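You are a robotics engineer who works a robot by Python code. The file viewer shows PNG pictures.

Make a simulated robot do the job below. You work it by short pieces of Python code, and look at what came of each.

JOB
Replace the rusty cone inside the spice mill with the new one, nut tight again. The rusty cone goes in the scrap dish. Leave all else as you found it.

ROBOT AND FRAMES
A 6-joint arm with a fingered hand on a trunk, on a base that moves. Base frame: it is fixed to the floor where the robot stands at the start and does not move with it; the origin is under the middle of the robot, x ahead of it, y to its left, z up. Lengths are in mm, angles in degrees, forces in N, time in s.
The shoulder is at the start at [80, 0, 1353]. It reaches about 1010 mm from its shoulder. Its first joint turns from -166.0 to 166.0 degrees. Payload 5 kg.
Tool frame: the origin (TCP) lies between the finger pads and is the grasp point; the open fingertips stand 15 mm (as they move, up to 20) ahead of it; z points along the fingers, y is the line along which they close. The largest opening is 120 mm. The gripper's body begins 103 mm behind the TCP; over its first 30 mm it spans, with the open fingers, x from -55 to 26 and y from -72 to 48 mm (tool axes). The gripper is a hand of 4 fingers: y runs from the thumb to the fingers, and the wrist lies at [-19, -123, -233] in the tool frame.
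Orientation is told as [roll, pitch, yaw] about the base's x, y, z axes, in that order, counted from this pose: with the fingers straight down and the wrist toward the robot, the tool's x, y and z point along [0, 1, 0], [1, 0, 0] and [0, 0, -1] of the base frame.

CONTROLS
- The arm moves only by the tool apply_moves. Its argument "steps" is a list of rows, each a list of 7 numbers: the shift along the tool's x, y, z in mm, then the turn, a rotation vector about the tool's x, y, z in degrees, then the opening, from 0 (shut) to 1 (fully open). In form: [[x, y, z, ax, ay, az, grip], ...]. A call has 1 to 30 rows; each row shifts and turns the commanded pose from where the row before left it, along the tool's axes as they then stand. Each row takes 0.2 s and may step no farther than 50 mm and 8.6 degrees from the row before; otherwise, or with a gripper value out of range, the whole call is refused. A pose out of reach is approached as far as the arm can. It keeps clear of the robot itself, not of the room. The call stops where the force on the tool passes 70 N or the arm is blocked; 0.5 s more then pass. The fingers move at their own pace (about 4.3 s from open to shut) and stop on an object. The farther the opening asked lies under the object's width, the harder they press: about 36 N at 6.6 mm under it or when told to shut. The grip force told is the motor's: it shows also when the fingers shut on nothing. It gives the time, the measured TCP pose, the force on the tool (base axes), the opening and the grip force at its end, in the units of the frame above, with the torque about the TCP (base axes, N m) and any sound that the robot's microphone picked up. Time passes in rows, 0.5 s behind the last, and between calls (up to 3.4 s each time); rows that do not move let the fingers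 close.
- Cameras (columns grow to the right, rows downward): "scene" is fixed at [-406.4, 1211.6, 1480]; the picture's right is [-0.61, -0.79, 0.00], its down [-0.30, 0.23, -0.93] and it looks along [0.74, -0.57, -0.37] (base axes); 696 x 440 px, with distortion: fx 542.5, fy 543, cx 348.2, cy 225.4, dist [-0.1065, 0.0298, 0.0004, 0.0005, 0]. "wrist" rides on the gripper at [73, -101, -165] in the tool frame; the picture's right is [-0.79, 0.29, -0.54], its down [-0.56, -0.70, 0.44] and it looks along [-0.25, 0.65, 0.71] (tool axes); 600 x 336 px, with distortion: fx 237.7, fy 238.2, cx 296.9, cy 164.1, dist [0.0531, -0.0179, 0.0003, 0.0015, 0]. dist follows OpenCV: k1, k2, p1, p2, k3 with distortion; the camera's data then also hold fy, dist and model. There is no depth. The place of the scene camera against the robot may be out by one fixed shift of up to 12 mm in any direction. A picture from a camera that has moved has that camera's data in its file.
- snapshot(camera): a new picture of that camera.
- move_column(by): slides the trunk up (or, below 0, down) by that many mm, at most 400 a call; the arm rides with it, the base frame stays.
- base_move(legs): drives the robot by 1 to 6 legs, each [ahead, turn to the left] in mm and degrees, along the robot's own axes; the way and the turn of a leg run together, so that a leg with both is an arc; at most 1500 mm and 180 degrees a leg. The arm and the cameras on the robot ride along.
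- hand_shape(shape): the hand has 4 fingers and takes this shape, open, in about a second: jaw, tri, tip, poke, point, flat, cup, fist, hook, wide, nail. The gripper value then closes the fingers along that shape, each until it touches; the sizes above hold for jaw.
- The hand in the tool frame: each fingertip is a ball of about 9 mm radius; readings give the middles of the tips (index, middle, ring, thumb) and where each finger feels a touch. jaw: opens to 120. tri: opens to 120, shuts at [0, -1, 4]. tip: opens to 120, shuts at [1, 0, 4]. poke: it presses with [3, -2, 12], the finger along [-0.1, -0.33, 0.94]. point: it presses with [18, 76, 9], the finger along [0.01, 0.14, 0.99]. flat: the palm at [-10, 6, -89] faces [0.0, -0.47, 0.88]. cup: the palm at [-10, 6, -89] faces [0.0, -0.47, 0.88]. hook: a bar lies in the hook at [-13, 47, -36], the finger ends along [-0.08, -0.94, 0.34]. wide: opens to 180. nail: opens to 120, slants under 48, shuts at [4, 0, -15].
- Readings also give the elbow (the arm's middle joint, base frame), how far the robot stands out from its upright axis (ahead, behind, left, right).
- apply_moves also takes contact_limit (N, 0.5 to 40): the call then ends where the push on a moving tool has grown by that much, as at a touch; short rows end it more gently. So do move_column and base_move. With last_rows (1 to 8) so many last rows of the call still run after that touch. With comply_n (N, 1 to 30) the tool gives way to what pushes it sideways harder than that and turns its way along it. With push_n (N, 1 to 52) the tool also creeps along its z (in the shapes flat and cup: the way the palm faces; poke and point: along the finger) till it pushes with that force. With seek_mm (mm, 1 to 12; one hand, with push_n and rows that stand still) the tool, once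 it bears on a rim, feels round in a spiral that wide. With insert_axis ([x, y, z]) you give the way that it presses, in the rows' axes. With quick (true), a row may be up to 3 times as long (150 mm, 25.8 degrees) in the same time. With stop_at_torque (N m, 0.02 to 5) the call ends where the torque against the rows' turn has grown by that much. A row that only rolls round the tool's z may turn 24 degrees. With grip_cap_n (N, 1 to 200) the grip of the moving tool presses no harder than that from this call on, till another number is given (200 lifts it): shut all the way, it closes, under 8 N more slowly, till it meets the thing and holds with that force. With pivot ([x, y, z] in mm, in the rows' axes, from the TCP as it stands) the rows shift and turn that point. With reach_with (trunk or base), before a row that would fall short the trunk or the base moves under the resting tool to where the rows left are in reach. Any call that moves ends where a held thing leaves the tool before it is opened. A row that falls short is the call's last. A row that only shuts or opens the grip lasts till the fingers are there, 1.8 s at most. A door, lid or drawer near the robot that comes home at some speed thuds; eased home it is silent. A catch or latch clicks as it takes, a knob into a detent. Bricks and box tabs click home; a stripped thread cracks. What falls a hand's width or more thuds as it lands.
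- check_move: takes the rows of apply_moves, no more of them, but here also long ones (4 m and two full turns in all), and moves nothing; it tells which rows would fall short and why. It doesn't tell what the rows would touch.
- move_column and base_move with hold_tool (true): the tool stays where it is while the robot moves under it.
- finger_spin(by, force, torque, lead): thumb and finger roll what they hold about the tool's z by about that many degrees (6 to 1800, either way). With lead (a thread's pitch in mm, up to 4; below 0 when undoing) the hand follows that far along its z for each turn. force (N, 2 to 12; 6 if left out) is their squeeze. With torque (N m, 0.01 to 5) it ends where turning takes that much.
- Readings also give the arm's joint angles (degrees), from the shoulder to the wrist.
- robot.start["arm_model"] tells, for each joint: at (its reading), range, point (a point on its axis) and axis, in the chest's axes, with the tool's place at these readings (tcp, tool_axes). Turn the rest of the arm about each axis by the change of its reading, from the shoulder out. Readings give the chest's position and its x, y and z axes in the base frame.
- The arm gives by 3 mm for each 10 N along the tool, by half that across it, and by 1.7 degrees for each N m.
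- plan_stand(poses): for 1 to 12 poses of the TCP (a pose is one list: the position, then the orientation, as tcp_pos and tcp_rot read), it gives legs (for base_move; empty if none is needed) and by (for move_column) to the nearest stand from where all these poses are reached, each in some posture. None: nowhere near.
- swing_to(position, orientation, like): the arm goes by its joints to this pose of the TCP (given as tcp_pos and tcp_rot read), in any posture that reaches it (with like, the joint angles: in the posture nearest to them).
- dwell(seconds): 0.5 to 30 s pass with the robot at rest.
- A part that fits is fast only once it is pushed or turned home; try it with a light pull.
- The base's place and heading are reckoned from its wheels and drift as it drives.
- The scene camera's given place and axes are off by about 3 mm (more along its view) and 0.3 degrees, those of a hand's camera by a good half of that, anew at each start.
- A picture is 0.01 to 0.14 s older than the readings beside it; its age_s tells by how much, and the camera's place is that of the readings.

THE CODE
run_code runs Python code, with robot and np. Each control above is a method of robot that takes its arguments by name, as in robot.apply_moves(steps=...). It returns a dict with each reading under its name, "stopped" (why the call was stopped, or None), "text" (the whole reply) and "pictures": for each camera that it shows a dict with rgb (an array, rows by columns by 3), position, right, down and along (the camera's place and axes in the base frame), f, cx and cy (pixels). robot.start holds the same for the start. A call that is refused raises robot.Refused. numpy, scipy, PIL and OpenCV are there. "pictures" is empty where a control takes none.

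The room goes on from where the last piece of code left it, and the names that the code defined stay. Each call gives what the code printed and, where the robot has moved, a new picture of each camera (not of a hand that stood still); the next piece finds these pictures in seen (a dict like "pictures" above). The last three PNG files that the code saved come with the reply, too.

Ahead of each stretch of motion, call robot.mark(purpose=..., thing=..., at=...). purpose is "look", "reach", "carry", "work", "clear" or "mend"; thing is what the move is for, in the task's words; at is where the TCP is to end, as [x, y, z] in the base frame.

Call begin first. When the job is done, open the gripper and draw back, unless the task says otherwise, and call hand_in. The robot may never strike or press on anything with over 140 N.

Request:
begin()

```text
The code runs in /workdir/runs/start0.
t: 0.0
tcp_pos: [558.7, -205.2, 1038.2]
tcp_rot: [-0.1, 0.0, 0.0]
force: [1.0, -0.4, -0.6]
torque: [0.06, -0.01, 0.01]
grip_width: 119.6
finger_force: 0.0
shape: jaw
fingertips: [[8.2, 68.1, 4.9], [-13.8, 68.8, 4.8], [-35.8, 69.2, -0.5], [0.4, -69.3, 2.7]]
joint angles: [32.2, 25.5, 0.0, 123.0, 20.6, -114.5, -17.8]
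elbow: [256.4, -111.2, 1002.9]
trunk travel left (down, up): [-632.0, 208.0]
robot x, y, heading: [0.0, -1.2, -0.1]
stands out: [651.0, 296.0, 338.0, 338.0]
chest position: [-1.2, 0.6, 1352.7]
chest axes: [[1.0, 0.0, -0.0001], [0.0, 1.0, 0.0001], [0.0001, -0.0001, 1.0]]
at 0 s; pictures: scene, wrist
```

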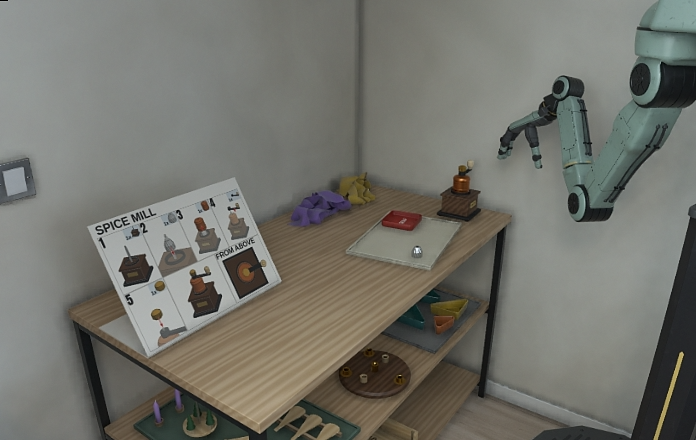

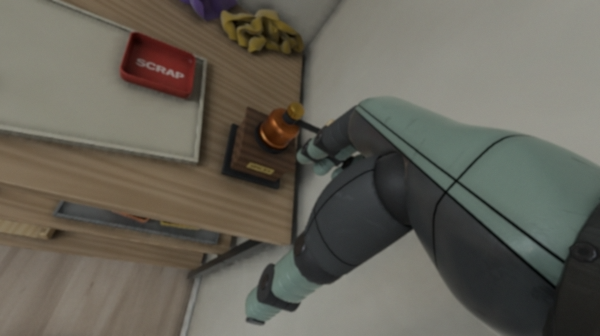

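```python
import cv2, json
from PIL import Image
S=robot.start
print(S.keys())
print(S['arm_model'])
for k,p in S['pictures'].items():
    print(k,{a:b for a,b in p.items() if a!='rgb'})
def crop(p,box,s,name):
    im=Image.fromarray(p['rgb'] if isinstance(p,dict) else p).crop(box)
    im=im.resize((int(im.width*s),int(im.height*s)),Image.BICUBIC); im.save(name)
sc=S['pictures']['scene']; wr=S['pictures']['wrist']
crop(sc,(80,170,290,365),5,'a.png')
crop(sc,(335,140,525,280),6,'b.png')
crop(wr,(200,70,350,210),7,'c.png')
```

```text
dict_keys(['stopped', 'text', 't', 'tcp_pos', 'tcp_rot', 'force', 'torque', 'grip_width', 'finger_force', 'shape', 'fingertips', 'joint angles', 'elbow', 'trunk travel left (down, up)', 'robot x, y, heading', 'stands out', 'chest position', 'chest axes', 'pictures', 'arm_model'])
{'at': [32.22, 25.52, 0.0, 122.97, 20.62, -114.5, -17.84], 'range': [[-164.0, 164.0], [-66.0, 124.0], [0.0, 0.0], [2.0, 147.0], [-164.0, 164.0], [-115.0, 115.0], [-172.0, 172.0]], 'point': [[79.9, 0.1, 105.1], [79.9, 0.1, 0.1], [124.4, -27.9, -110.1], [257.8, -112.0, -350.6], [333.9, -159.9, -278.1], [436.0, -224.3, -81.1], [478.2, -224.3, -137.0]], 'axis': [[0.0001, -0.0001, -1.0], [-0.5331, -0.846, 0.0], [0.0, 0.0, 0.0], [-0.5331, -0.846, 0.0], [0.4421, -0.2786, 0.8526], [-0.2449, -0.9519, -0.184], [0.6018, -0.0004, -0.7987]], 'slides': [False, False, False, False, False, False, False], 'tcp': [559.0, -205.0, -314.1], 'tool_axes': [[0.0002, 1.0, -0.0004], [1.0, -0.0002, -0.0001], [-0.0001, -0.0004, -1.0]]}
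scene {'position': array([-406.4, 1211.6, 1480. ]), 'right': array([-0.6096, -0.7927,  0.    ]), 'down': array([-0.2967,  0.2282, -0.9273]), 'along': array([ 0.7351, -0.5653, -0.3743]), 'f': 542.5, 'cx': 348.2, 'cy': 225.4, 'fy': 543.0, 'dist': array([-0.1065,  0.0298,  0.0004,  0.0005,  0.    ]), 'model': 'radial', 'age_s': 0.103}
wrist {'position': array([ 458.9, -132. , 1202.6]), 'right': array([ 0.2878, -0.7896,  0.542 ]), 'down': array([-0.7005, -0.5595, -0.4431]), 'along': array([ 0.653 , -0.2522, -0.714 ]), 'f': 237.7, 'cx': 296.9, 'cy': 164.1, 'fy': 238.2, 'dist': array([ 0.0531, -0.0179,  0.0003,  0.0015,  0.    ]), 'model': 'radial', 'age_s': 0.045}
at 0 s; pictures: a.png, b.png, c.png
```

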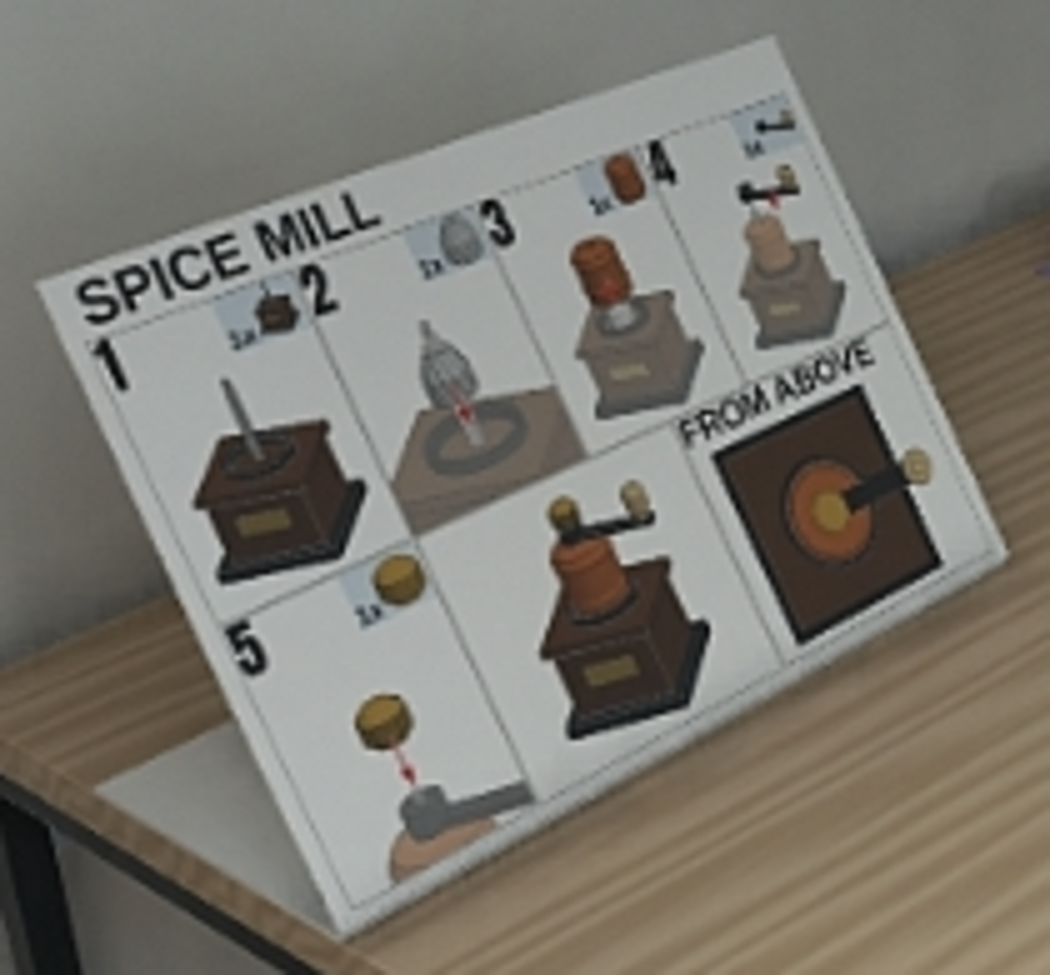

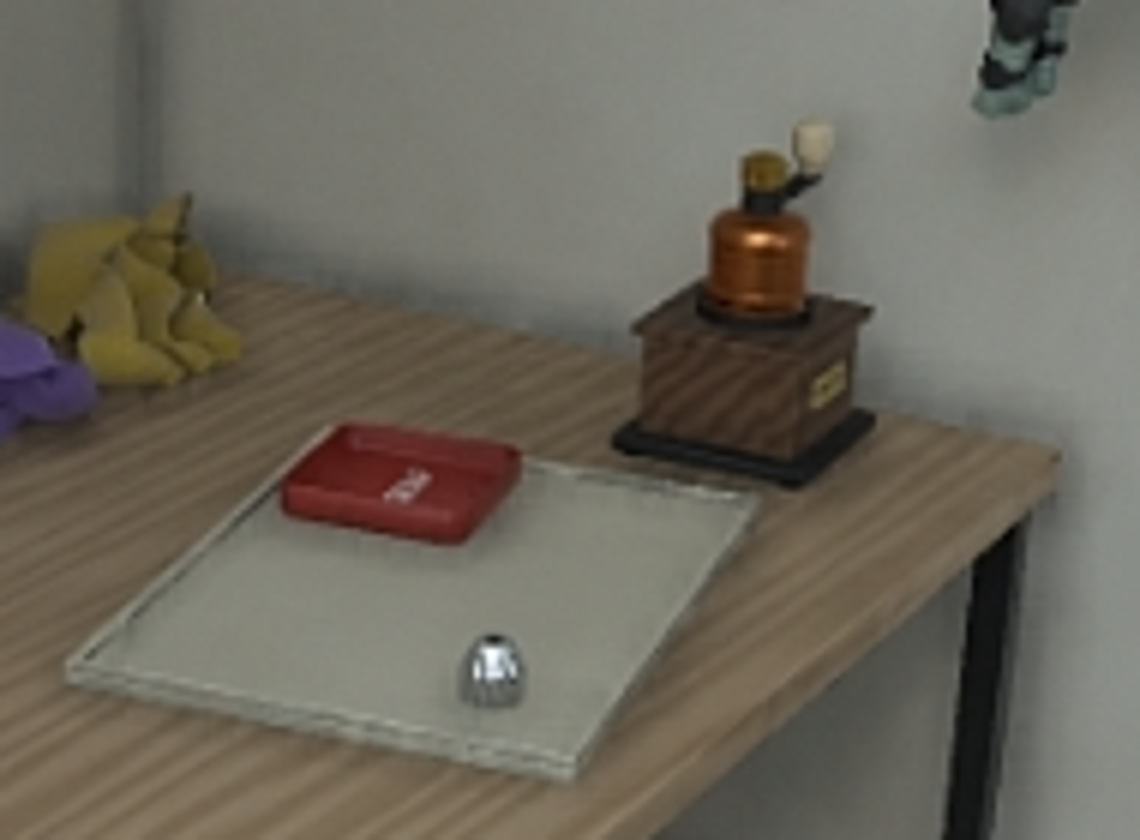

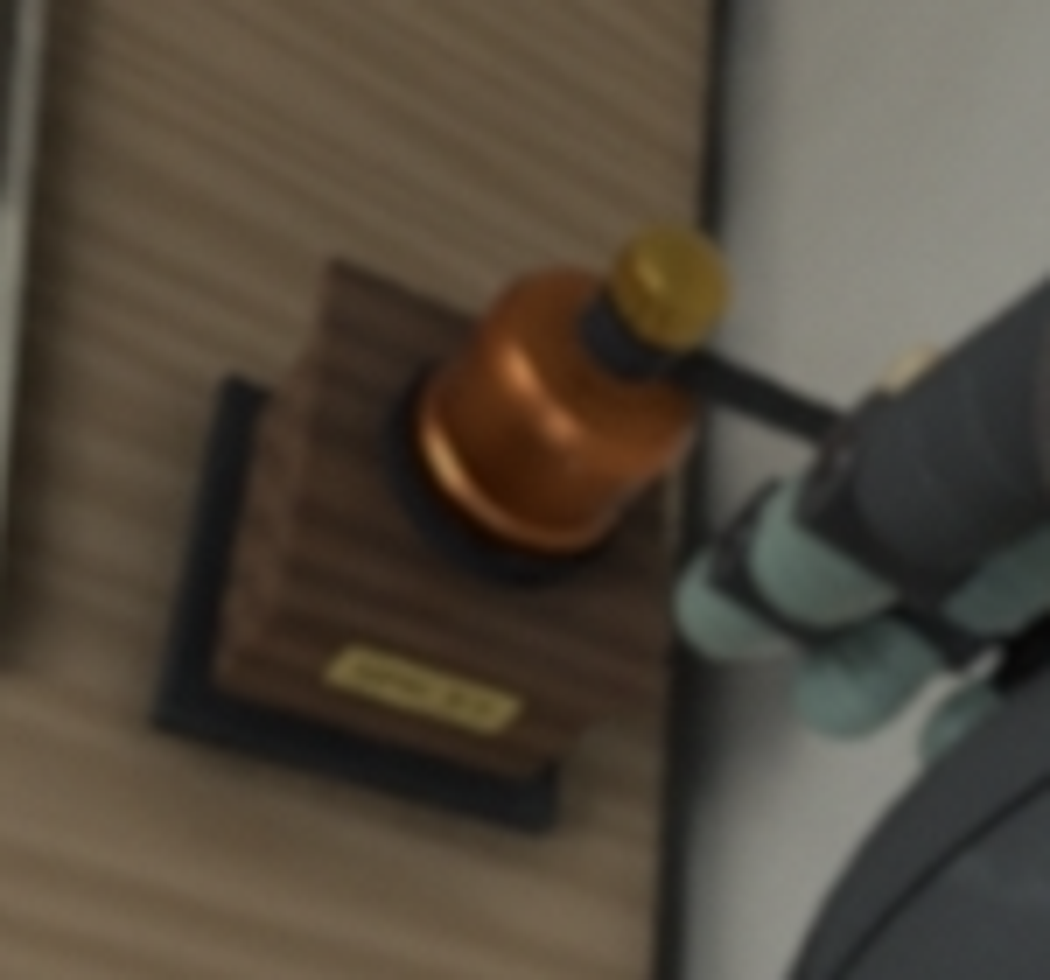

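```python
from scipy.spatial.transform import Rotation as Rot
from scipy.optimize import least_squares
def Kof(p): return np.array([[p['f'],0,p['cx']],[0,p.get('fy',p['f']),p['cy']],[0,0,1.]])
def Rc(p):
    M=np.array([p['right'],p['down'],p['along']],float); u,s,vt=np.linalg.svd(M); return u@vt
def ray(p,uv):
    n=cv2.undistortPointsIter(np.array([[uv]],float),Kof(p),np.array(p['dist'],float),None,None,(3,100,1e-9))[0,0]
    d=Rc(p).T@np.array([n[0],n[1],1]); return np.array(p['position'],float),d/np.linalg.norm(d)
def proj(p,X):
    X=np.atleast_2d(np.array(X,float)); c=(X-p['position'])@Rc(p).T
    return cv2.projectPoints(c,np.zeros(3),np.zeros(3),Kof(p),np.array(p['dist'],float))[0][:,0]
def onz(p,uv,z):
    o,d=ray(p,uv); return o+d*(z-o[2])/d[2]
def tri(obs):
    A=np.zeros((3,3));b=np.zeros(3);rs=[ray(p,uv) for p,uv in obs]
    for o,d in rs:
        M=np.eye(3)-np.outer(d,d);A+=M;b+=M@o
    X=np.linalg.solve(A,b)
    return X,[np.linalg.norm(np.cross(X-o,d)) for o,d in rs]
def avg(cam,n=8):
    ps=[robot.snapshot(camera=cam)['pictures'][cam] for i in range(n)]
    p=dict(ps[-1]); p['f32']=np.mean([q['rgb'].astype(np.float32) for q in ps],0); p['rgb']=np.clip(p['f32']+.5,0,255).astype(np.uint8); 
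    p['sd']=np.std([q['rgb'].astype(np.float32) for q in ps],0).mean()
    return p
np.set_printoptions(precision=1,suppress=True)
sc0=avg('scene');wr0=avg('wrist');print(sc0['sd'],wr0['sd'])
def un(box,s,x,y): return (box[0]+x/s-.5,box[1]+y/s-.5)
B=lambda x,y:un((335,140),6,x,y); C=lambda x,y:un((200,70),7,x,y)
for n,a,b in [('nut top',B(764,159),C(678,280)),('base corner front left top',B(797,472),C(153,718)),('base far left',B(612,437),C(228,378)),('top far left',B(632,326),C(333,257)),('label',B(828,384),C(425,688)),('base front right',B(876,415),C(555,828)),('tray corner',B(760,495),(198,162)),('table corner',B(1060,455),(293,243))]:
    print(n,tri([(sc0,a),(wr0,b)]))
crop(sc0,(430,150,490,230),13,'a.png')
crop(sc0,(400,235,435,270),20,'b.png')
crop(wr0,(0,0,330,260),4,'c.png')
```

```text
0.69044375 3.4932597
nut top (array([ 761.9, -176.3,  978.4]), [np.float64(3.976931560439107), np.float64(3.9769315604388558)])
base corner front left top (array([ 689.7, -139.7,  821.4]), [np.float64(2.652255268422549), np.float64(2.6522552684227856)])
base far left (array([ 799.6, -103.5,  818.4]), [np.float64(1.2899135664558026), np.float64(1.289913566455963)])
top far left (array([ 796.3, -110.5,  885.5]), [np.float64(1.1541733076116303), np.float64(1.154173307611621)])
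label (array([ 717.3, -191.7,  855.8]), [np.float64(0.6370255747298517), np.float64(0.6370255747300781)])
base front right (array([ 726.9, -250. ,  821.4]), [np.float64(0.19486619513080006), np.float64(0.19486619513076547)])
tray corner (array([681.9, -98.8, 820.3]), [np.float64(1.8129052499766831), np.float64(1.812905249976511)])
table corner (array([ 651. , -327.7,  801.6]), [np.float64(0.7525996904723218), np.float64(0.7525996904722443)])
at 0 s; pictures: a.png, b.png, c.png
```

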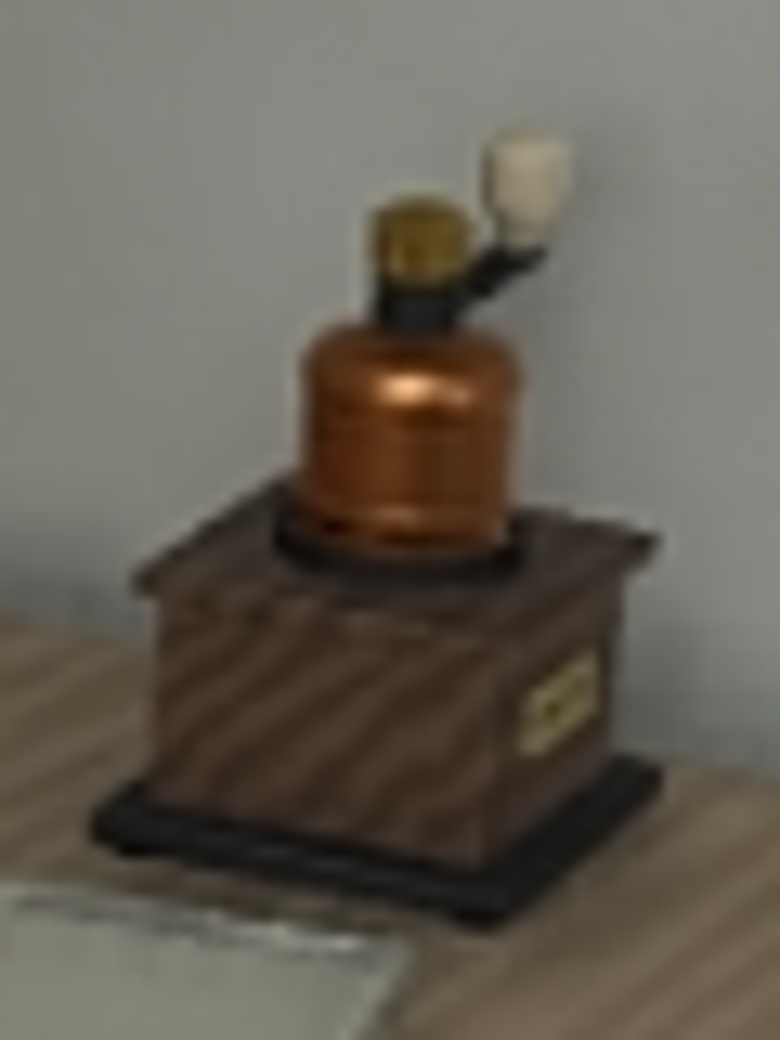

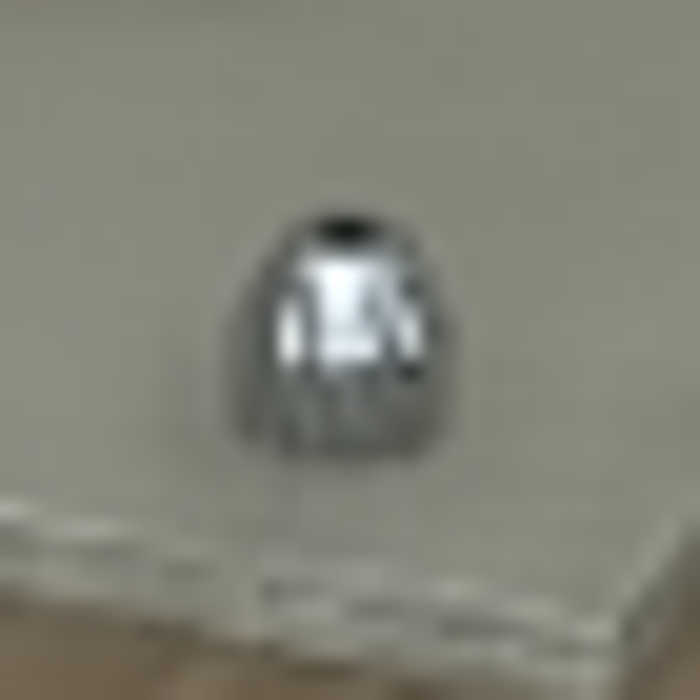

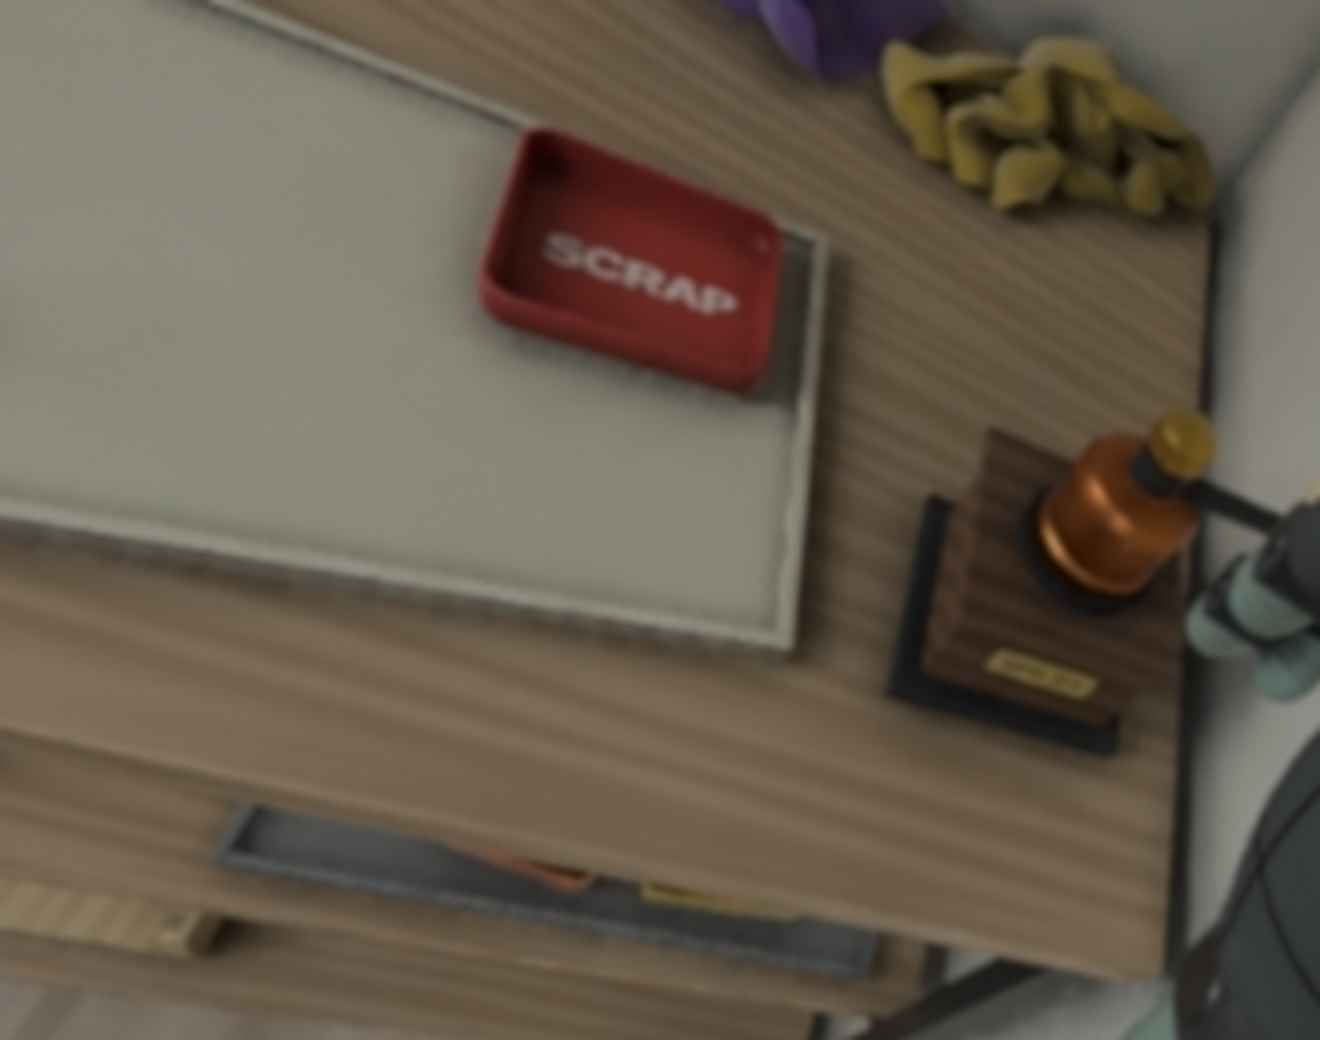

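```python
D=lambda x,y:un((0,0),4,x,y); A=lambda x,y:un((430,150),13,x,y)
for n,uv in [('tray near left',B(575,768)),('tray far left',B(67,662)),('tray near right',B(760,495)),('tray far right',B(330,425))]: print(n,onz(sc0,uv,818))
for n,uv in [('tray near right',D(792,645)),('far right',D(828,235))]: print(n,onz(wr0,uv,818))
for n,uv in [('tab near right',D(1168,975)),('far right',D(1215,220)),('edge',D(0,700))]: print(n,onz(wr0,uv,805))
for uv in [(511,215),(262,428),(70,311),(365,185)]: print('tab',onz(sc0,uv,805))
print('cone base',onz(sc0,un((400,235),20,342,420),809), 'top',onz(sc0,un((400,235),20,347,230),839))
for a,b in [(B(462,513),D(485,275)),(B(283,488),D(535,130)),(B(340,425),D(780,222)),(B(520,450),D(755,378))]: print('dish',tri([(sc0,a),(wr0,b)]))
print('knob',tri([(sc0,A(527,145)),(wr0,C(950,385))]))
for z in (950,955,960): print(z,onz(wr0,C(700,370),z),onz(wr0,C(830,425),z),onz(sc0,A(525,255),z))
for uv in [(500,403),(620,437)]: print('wall foot',onz(sc0,uv,0))
print('wall foot',onz(wr0,(182,332),0),onz(wr0,(193,285),0))
# heights on axis
for z in range(880,1000,10): 
    u=proj(sc0,[762,-176,z])[0]; w=proj(wr0,[762,-176,z])[0]; print(z,(u+.5-[430,150])*13,(w+.5-[200,70])*7)
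print(robot.plan_stand(poses=[[762,-176,970,0,0,0],[762,-176,1030,0,0,0],[762,-176,890,0,0,0],[680,170,820,0,0,0],[850,20,840,0,0,0]])['text'])
```

```text
tray near left [512.3 221.1 818. ]
tray far left [746.6 334.3 818. ]
tray near right [ 688.6 -104.5  818. ]
tray far right [917.2  11.2 818. ]
tray near right [682.9 -97.5 818. ]
far right [911.9  21.9 818. ]
tab near right [ 648.  -322.9  805. ]
far right [1241.  -146.3  805. ]
edge [537.8  62.7 805. ]
tab [ 647.2 -322.3  805. ]
tab [263.8 885.9 805. ]
tab [ 891.5 1071.5  805. ]
tab [1226.1 -130.3  805. ]
cone base [604.7 183.  809. ] top [605.6 183.1 839. ]
dish (array([739. ,  78.1, 837.3]), [np.float64(1.5994338710860354), np.float64(1.5994338710858857)])
dish (array([828.9, 124. , 832.8]), [np.float64(0.32443260866833595), np.float64(0.3244326086683134)])
dish (array([881.2,  35.2, 832.9]), [np.float64(1.2486503713959367), np.float64(1.248650371396021)])
dish (array([783.3, -12.5, 835.4]), [np.float64(2.358454488415582), np.float64(2.358454488415617)])
knob (array([ 787.5, -246.5,  981.9]), [np.float64(2.029400944057772), np.float64(2.029400944057721)])
950 [ 770.8 -197.2  950. ] [ 784.9 -233.8  950. ] [ 793.7 -255.   950. ]
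955 [ 764.7 -195.9  955. ] [ 778.4 -231.7  955. ] [ 782.4 -241.1  955. ]
960 [ 758.5 -194.7  960. ] [ 772.  -229.7  960. ] [ 771.  -227.3  960. ]
wall foot [ 595.1 -337.5    0. ]
wall foot [ 178.7 -535.9    0. ]
wall foot [ 493.7 -380.9    0. ] [ 644.7 -329.3    0. ]
880 [400.2 584.7] [481.4 492.2]
890 [403. 549.] [499.  472.3]
900 [405.8 513.1] [517.1 451.7]
910 [408.6 477.1] [535.9 430.3]
920 [411.4 441. ] [555.3 408.3]
930 [414.3 404.7] [575.4 385.4]
940 [417.1 368.3] [596.3 361.7]
950 [419.9 331.8] [617.9 337.1]
960 [422.7 295.2] [640.3 311.6]
970 [425.5 258.4] [663.7 285.1]
980 [428.4 221.4] [687.9 257.4]
990 [431.2 184.3] [713.1 228.7]
legs: [[75.0, 0.0]]
by: -100.0
at 0 s; pictures: scene, wrist
```

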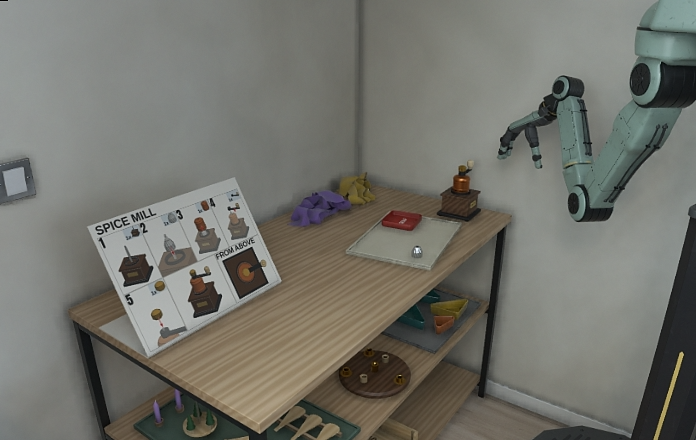

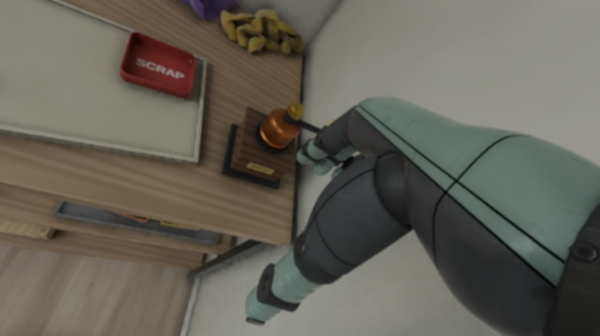

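```python
R0=np.array([[0,1,0],[1,0,0],[0,0,-1.]]).T
def Rof(rpy): return Rot.from_euler('xyz',rpy,degrees=True).as_matrix()@R0
def rpyof(R): return Rot.from_matrix(R@R0.T).as_euler('xyz',degrees=True)
AM=S['arm_model']
def fk(q,chest=(-1.2,.6,1352.7)):
    R=np.eye(3);t=np.zeros(3);pts=[]
    for i in range(7):
        a=np.array(AM['axis'][i]);p=np.array(AM['point'][i]);pts.append(R@p+t+chest)
        if not a.any(): continue
        Ri=Rot.from_rotvec(a/np.linalg.norm(a)*np.radians(q[i]-AM['at'][i])).as_matrix()
        t=R@(p-Ri@p)+t;R=R@Ri
    return R@AM['tcp']+t+chest,R@np.array(AM['tool_axes']).T,pts
def ik(p,rpy,q0=None,chest=(-1.2,.6,1352.7)):
    Rt=Rof(rpy)
    def f(q):
        P,R,_=fk(q,chest);return np.r_[P-p,300*Rot.from_matrix(R@Rt.T).as_rotvec(),q[2]]
    r=least_squares(f,q0 if q0 is not None else AM['at']);return r.x,r.cost
for p in ([762,-176,970],[762,-176,1040],[762,-176,895],[605,183,825],[605,183,950],[808,56,835],[700,-30,820],[670,60,820],[700,-30,1020]):
    for yaw in (0,19):
        q,c=ik(p,[0,0,yaw]);print(p,yaw,q,round(c,2),fk(q)[2][3])
```

```text
[762, -176, 970] 0 [ 19.3  38.5  -0.   83.   11.5 -86.2 -16.4] 0.0 [ 346.4  -93.  1058.3]
[762, -176, 970] 19 [ 22.3  42.1   0.   76.   23.4 -88.7 -35.6] 0.0 [ 357.8 -113.8 1076.8]
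[762, -176, 1040] 0 [ 19.3  43.5   0.   86.5  11.5 -94.5 -14.7] 0.0 [ 369.7 -101.2 1084.2]
[762, -176, 1040] 19 [ 22.3  46.8  -0.   79.6  23.6 -96.3 -32.3] 0.0 [ 377.7 -121.9 1102.3]
[762, -176, 895] 0 [ 19.3  34.6   0.   76.8  11.8 -76.3 -18.4] 0.0 [ 327.1  -86.2 1039.8]
[762, -176, 895] 19 [ 22.3  38.7   0.   69.4  23.8 -79.5 -39.6] 0.0 [ 342.  -107.3 1059.2]
[605, 183, 825] 0 [-22.    9.9  -0.  103.6 -13.3 -78.8  20.5] 0.0 [178.6  41.  958.3]
[605, 183, 825] 19 [-16.6   9.8   0.  103.7   1.5 -76.5  -2.3] 0.0 [181.4  31.2 958.2]
[605, 183, 950] 0 [-22.   17.9   0.  115.6 -13.2 -98.3  15.9] 0.0 [228.7  61.2 977.2]
[605, 183, 950] 19 [-16.6  17.8   0.  115.7   1.5 -96.5  -1.8] 0.0 [233.3  46.7 977. ]
[808, 56, 835] 0 [ -3.4  35.2   0.   65.6  -2.3 -63.8   3.7] 0.0 [ 344.5   16.4 1042.5]
[808, 56, 835] 19 [  0.3  37.3  -0.   61.7  12.8 -64.2 -21.2] 0.0 [ 356.3   -0.7 1052.6]
[700, -30, 820] 0 [  5.7  18.6  -0.   90.3   3.6 -72.1  -5.7] 0.0 [244.6 -16.  979.4]
[700, -30, 820] 19 [  9.9  21.2  -0.   86.4  17.5 -74.9 -28.5] 0.0 [259.3 -30.8 987.3]
[670, 60, 820] 0 [ -4.9  14.4  -0.   96.5  -3.  -74.    4.7] 0.0 [216.8  12.4 968.1]
[670, 60, 820] 19 [ -0.1  15.9   0.   94.3  11.6 -75.  -18.3] 0.0 [227.7   1.  972. ]
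[700, -30, 1020] 0 [   5.7   31.4   -0.   106.7    3.5 -101.3   -3.9] 0.0 [ 322.7  -23.9 1025.6]
[700, -30, 1020] 19 [   9.9   33.4    0.   102.9   17.3 -102.3  -20. ] 0.0 [ 331.1  -43.3 1034.1]
at 0 s; pictures: none, as the robot has not moved
```

```python
last=S; G=[1.0]; LOG=[]
def rep(r,full=False):
    global last
    last=r; LOG.append({k:v for k,v in r.items() if k!='pictures'})
    if full: print(r['text']); return r
    skip=('text','pictures','joint angles','elbow','trunk travel left (down, up)','robot x, y, heading','stands out','chest position','chest axes','shape')
    print({k:v for k,v in r.items() if k not in skip}); return r
def pose(r=None):
    r=r or last; return np.array(r['tcp_pos'],float),Rof(r['tcp_rot'])
def rows_to(wps,start=None):
    # wps: (pos,rpy,grip_mm or None,step)
    P,R=start or pose(); rows=[]; g=G[0]
    for p,rpy,gm,step in wps:
        p=np.array(p,float); Rt=Rof(rpy) if rpy is not None else R
        rv=Rot.from_matrix(R.T@Rt).as_rotvec()
        n=int(max(1,np.ceil(np.linalg.norm(p-P)/step),np.ceil(np.degrees(np.linalg.norm(rv))/6)))
        if gm is not None: g=gm/120
        d=(p-P)/n
        for i in range(n):
            rows.append([*map(float,R.T@d),*map(float,np.degrees(rv)/n),float(g)]); R=R@Rot.from_rotvec(rv/n).as_matrix()
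        P=p
    return rows
def am(rows,**k):
    r=robot.apply_moves(steps=rows,**k); G[0]=rows[-1][6]; return rep(r)
def go(wps,**k): return am(rows_to(wps),**k)
def look(n=8):
    p=avg('wrist',n); p['P'],p['R']=pose(); return p
robot.mark(purpose='reach',thing='nut',at=[762,-176,970])
rep(robot.hand_shape(shape='tip'),True)
go([([690,-186,1025],[0,0,0],50,35)])
w1=look(); s1=avg('scene',3)
crop(w1,(200,70,400,270),5,'a.png'); crop(s1,(420,70,560,230),6,'b.png')
```

```text
t: 0.9
tcp_pos: [558.6, -205.2, 1038.3]
tcp_rot: [-0.1, 0.0, 0.0]
force: [-0.8, -0.1, -0.1]
torque: [0.03, 0.05, 0.01]
grip_width: 115.9
finger_force: 0.1
shape: tip
fingertips: [[0.0, 63.8, 5.2], [-12.3, -4.7, -50.1], [-32.8, -7.9, -63.4], [0.4, -69.8, 2.2]]
joint angles: [32.2, 25.5, 0.0, 123.0, 20.6, -114.5, -17.8]
elbow: [256.4, -111.2, 1002.9]
trunk travel left (down, up): [-632.0, 208.0]
robot x, y, heading: [0.0, -1.2, -0.1]
stands out: [635.0, 296.0, 338.0, 338.0]
chest position: [-1.3, 0.6, 1352.7]
chest axes: [[1.0, 0.0, 0.0], [0.0, 1.0, 0.0001], [0.0, -0.0001, 1.0]]
{'stopped': None, 't': 2.2, 'tcp_pos': [689.4, -184.9, 1023.8], 'tcp_rot': [0.1, 0.4, 0.0], 'force': [0.7, 0.5, 0.1], 'torque': [0.0, 0.0, -0.01], 'grip_width': 57.0, 'finger_force': 0.0, 'fingertips': [[1.1, 35.8, 4.8], [-11.6, -4.0, -55.2], [-33.2, -7.8, -64.8], [0.0, -38.0, 4.1]], "joints allow a turn about the tool's z of": [80.0, -60.0]}
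at 2 s; pictures: scene, wrist, a.png, b.png
```

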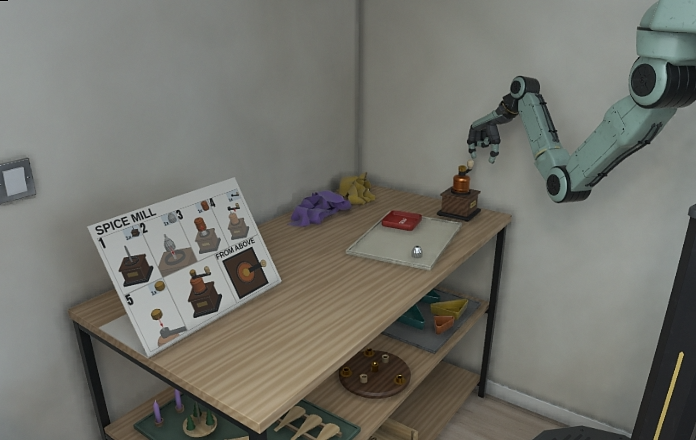

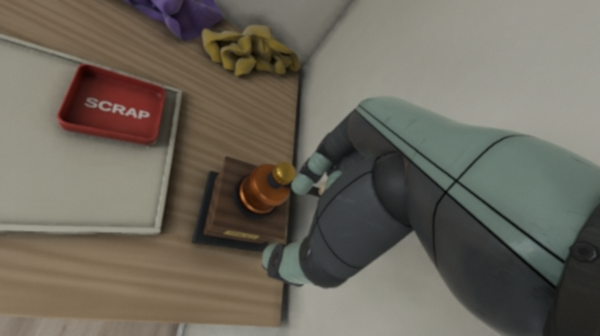

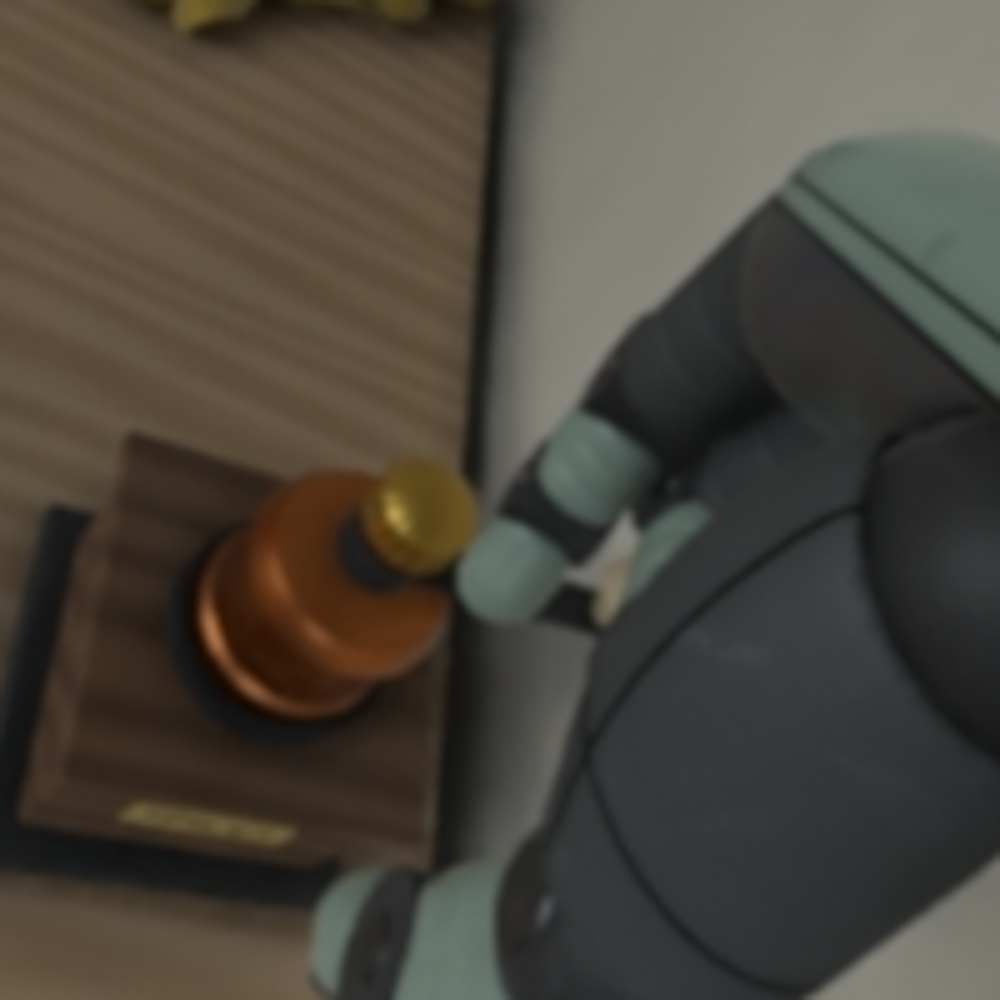

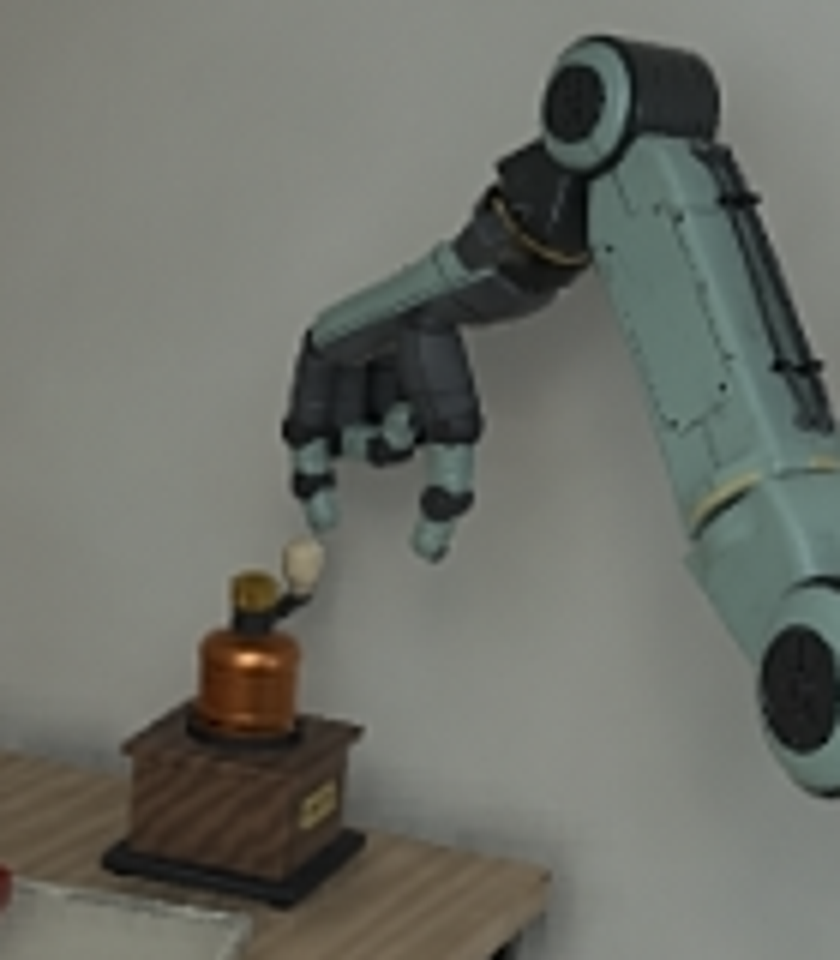

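```python
def avg(cam,n=8):
    global last
    rs=[robot.snapshot(camera=cam) for i in range(n+1)]
    rs=[r for r in rs if np.allclose(r['pictures'][cam]['position'],rs[-1]['pictures'][cam]['position'],atol=.15)][-n:]
    ps=[r['pictures'][cam] for r in rs]
    p=dict(ps[-1]); p['f32']=np.mean([q['rgb'].astype(np.float32) for q in ps],0); p['rgb']=np.clip(p['f32']+.5,0,255).astype(np.uint8)
    p['r']={k:v for k,v in rs[-1].items() if k!='pictures'}
    return p
w1b=avg('wrist'); print(w1b['r'], w1['position'], w1b['position'], seen['wrist']['position'])
def circ(c,r,n=60,R=np.eye(3)):
    a=np.linspace(0,2*np.pi,n); return np.array(c,float)+(np.c_[r*np.cos(a),r*np.sin(a),0*a])@R.T
def ball(p,c,r):
    d=np.array(c)-p['position'];d/=np.linalg.norm(d);u=np.cross(d,[0,0,1]);u/=np.linalg.norm(u);return circ(c,r,R=np.c_[u,np.cross(d,u),d])
def ov(p,box,s,name,curves=(),gam=0.75):
    a=(255*(p['rgb']/255.)**gam).astype(np.uint8)
    im=Image.fromarray(a).crop(box); im=np.array(im.resize((int(im.width*s),int(im.height*s)),Image.BICUBIC))
    cols=[(0,255,0),(0,255,255),(255,0,255),(255,255,0),(255,0,0),(80,120,255)]
    for i,c in enumerate(curves):
        uv=(proj(p,c)+.5-box[:2])*s
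        for q in uv: cv2.circle(im,(int(round(q[0])),int(round(q[1]))),1 if len(uv)>3 else 3,cols[i%6],-1)
    Image.fromarray(im).save(name)
E=lambda x,y:un((200,70),5,x,y)
print(tri([(wr0,C(669,288)),(w1,E(421,517))]),tri([(wr0,C(669,288)),(w1,E(421,517)),(sc0,A(420,242))]))
for a,b in [(C(333,257),E(128,433)),(C(228,378),E(48,510)),(C(425,688),E(208,825))]: print(tri([(wr0,a),(w1,b)]))
P,R=pose(); ft=np.array(last['fingertips'])
c=np.array([762,-176,0.])
cv=[circ(c+[0,0,978],12),circ(c+[0,0,962],12),circ(c+[0,0,940],28),circ(c+[0,0,895],28)]
ov(w1,(230,140,330,290),7,'a.png',cv+[ball(w1,P+R@ft[0],9),ball(w1,P+R@ft[3],9)])
ov(s1,(430,120,520,210),11,'b.png',cv+[ball(s1,P+R@ft[0],9),ball(s1,P+R@ft[3],9)])
ov(wr0,(240,90,330,170),11,'c.png',cv)
```

```text
{'stopped': None, 'text': 'taken', 'taken': ''} [ 588.3 -112.6 1189. ] [ 588.3 -112.6 1189. ] [ 588.3 -112.6 1189. ]
(array([ 764. , -177.8,  968.9]), [np.float64(0.19209136747363523), np.float64(0.19209136747365918)]) (array([ 762.4, -176.8,  972.2]), [np.float64(1.8262786047347623), np.float64(0.86597123777766), np.float64(2.6552346969283915)])
(array([ 794.2, -110.5,  885.9]), [np.float64(0.3060064600442555), np.float64(0.3060064600442752)])
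(array([ 795.1, -103.8,  821.5]), [np.float64(0.3764117974391459), np.float64(0.3764117974391548)])
(array([ 719. , -192.4,  852.5]), [np.float64(0.1419187390335387), np.float64(0.1419187390335477)])
at 2 s; pictures: a.png, b.png, c.png
```

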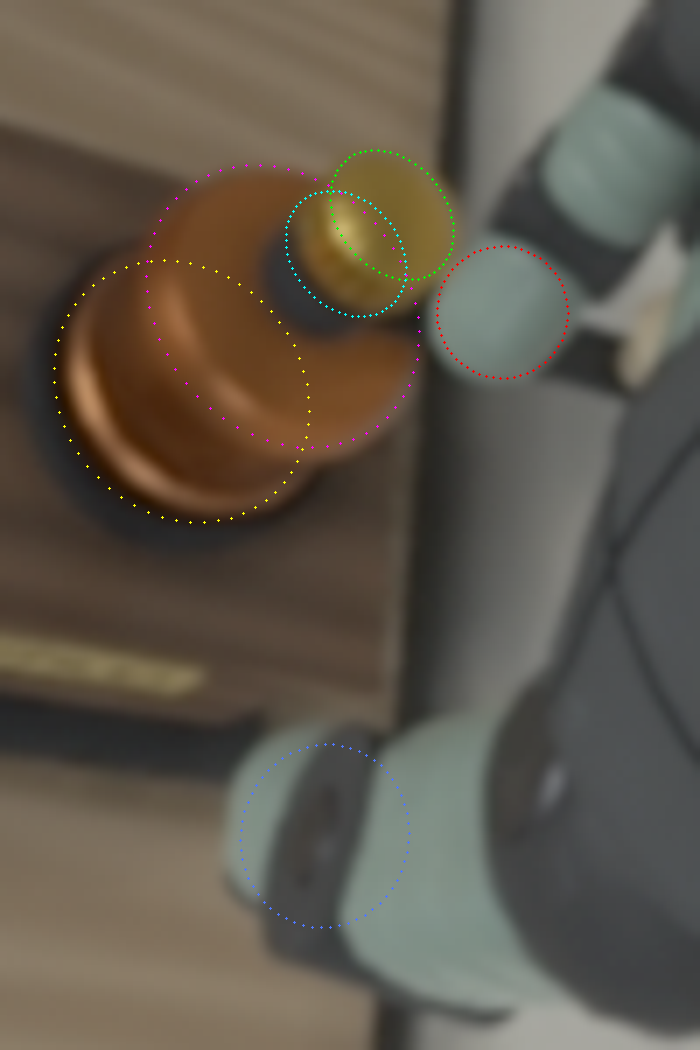

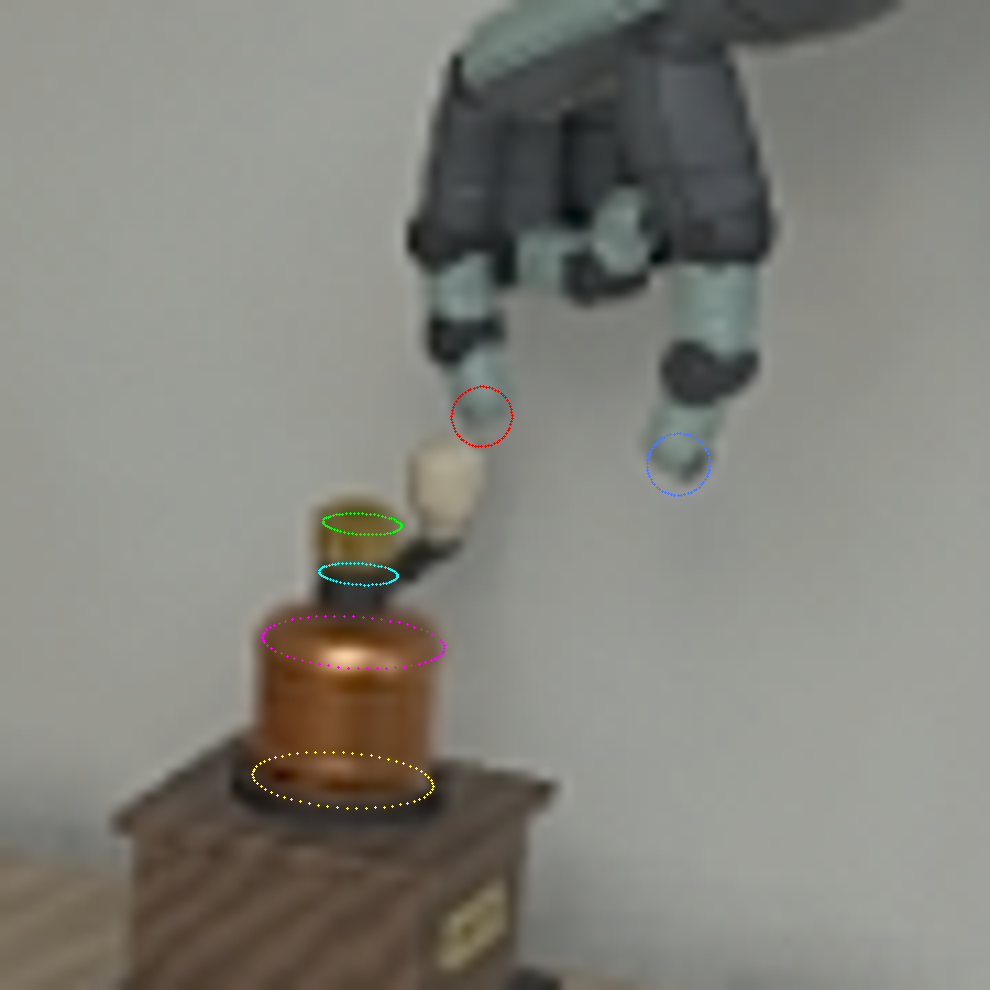

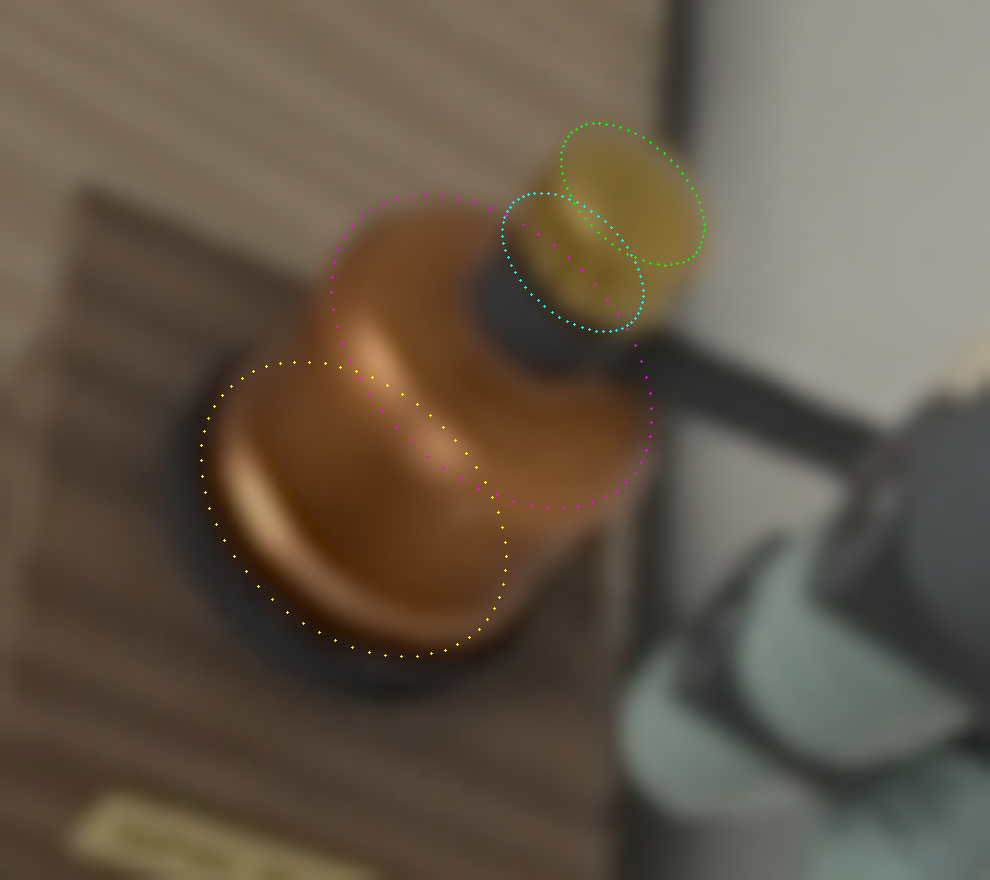

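```python
go([([740,-180,1016],[0,0,0],46,30),([762,-177.5,998],[0,0,0],46,15),([762,-177.5,998],[0,0,0],46,15)])
w2=look(); s2=avg('scene',3)
P,R=pose(); ft=np.array(last['fingertips'])
c=np.array([762.5,-177.5,0.])
cv=[circ(c+[0,0,976],13),circ(c+[0,0,962],13),circ(c+[0,0,936],28),circ(c+[0,0,895],28)]
ov(w2,(220,170,330,290),8,'a.png',cv+[ball(w2,P+R@ft[0],9),ball(w2,P+R@ft[3],9)])
ov(s2,(420,120,510,210),11,'b.png',cv+[ball(s2,P+R@ft[0],9),ball(s2,P+R@ft[3],9)])
```

```text
{'stopped': None, 't': 3.8, 'tcp_pos': [764.5, -180.6, 1001.3], 'tcp_rot': [0.1, -0.3, 0.0], 'force': [-0.5, -0.3, -0.8], 'torque': [0.0, -0.02, -0.01], 'grip_width': 47.2, 'finger_force': 0.1, 'fingertips': [[-0.1, 32.2, 5.4], [-11.6, -4.0, -55.2], [-33.2, -7.8, -64.8], [0.1, -33.5, 3.6]], "joints allow a turn about the tool's z of": [120.0, -70.0]}
at 4 s; pictures: scene, wrist, a.png, b.png
```

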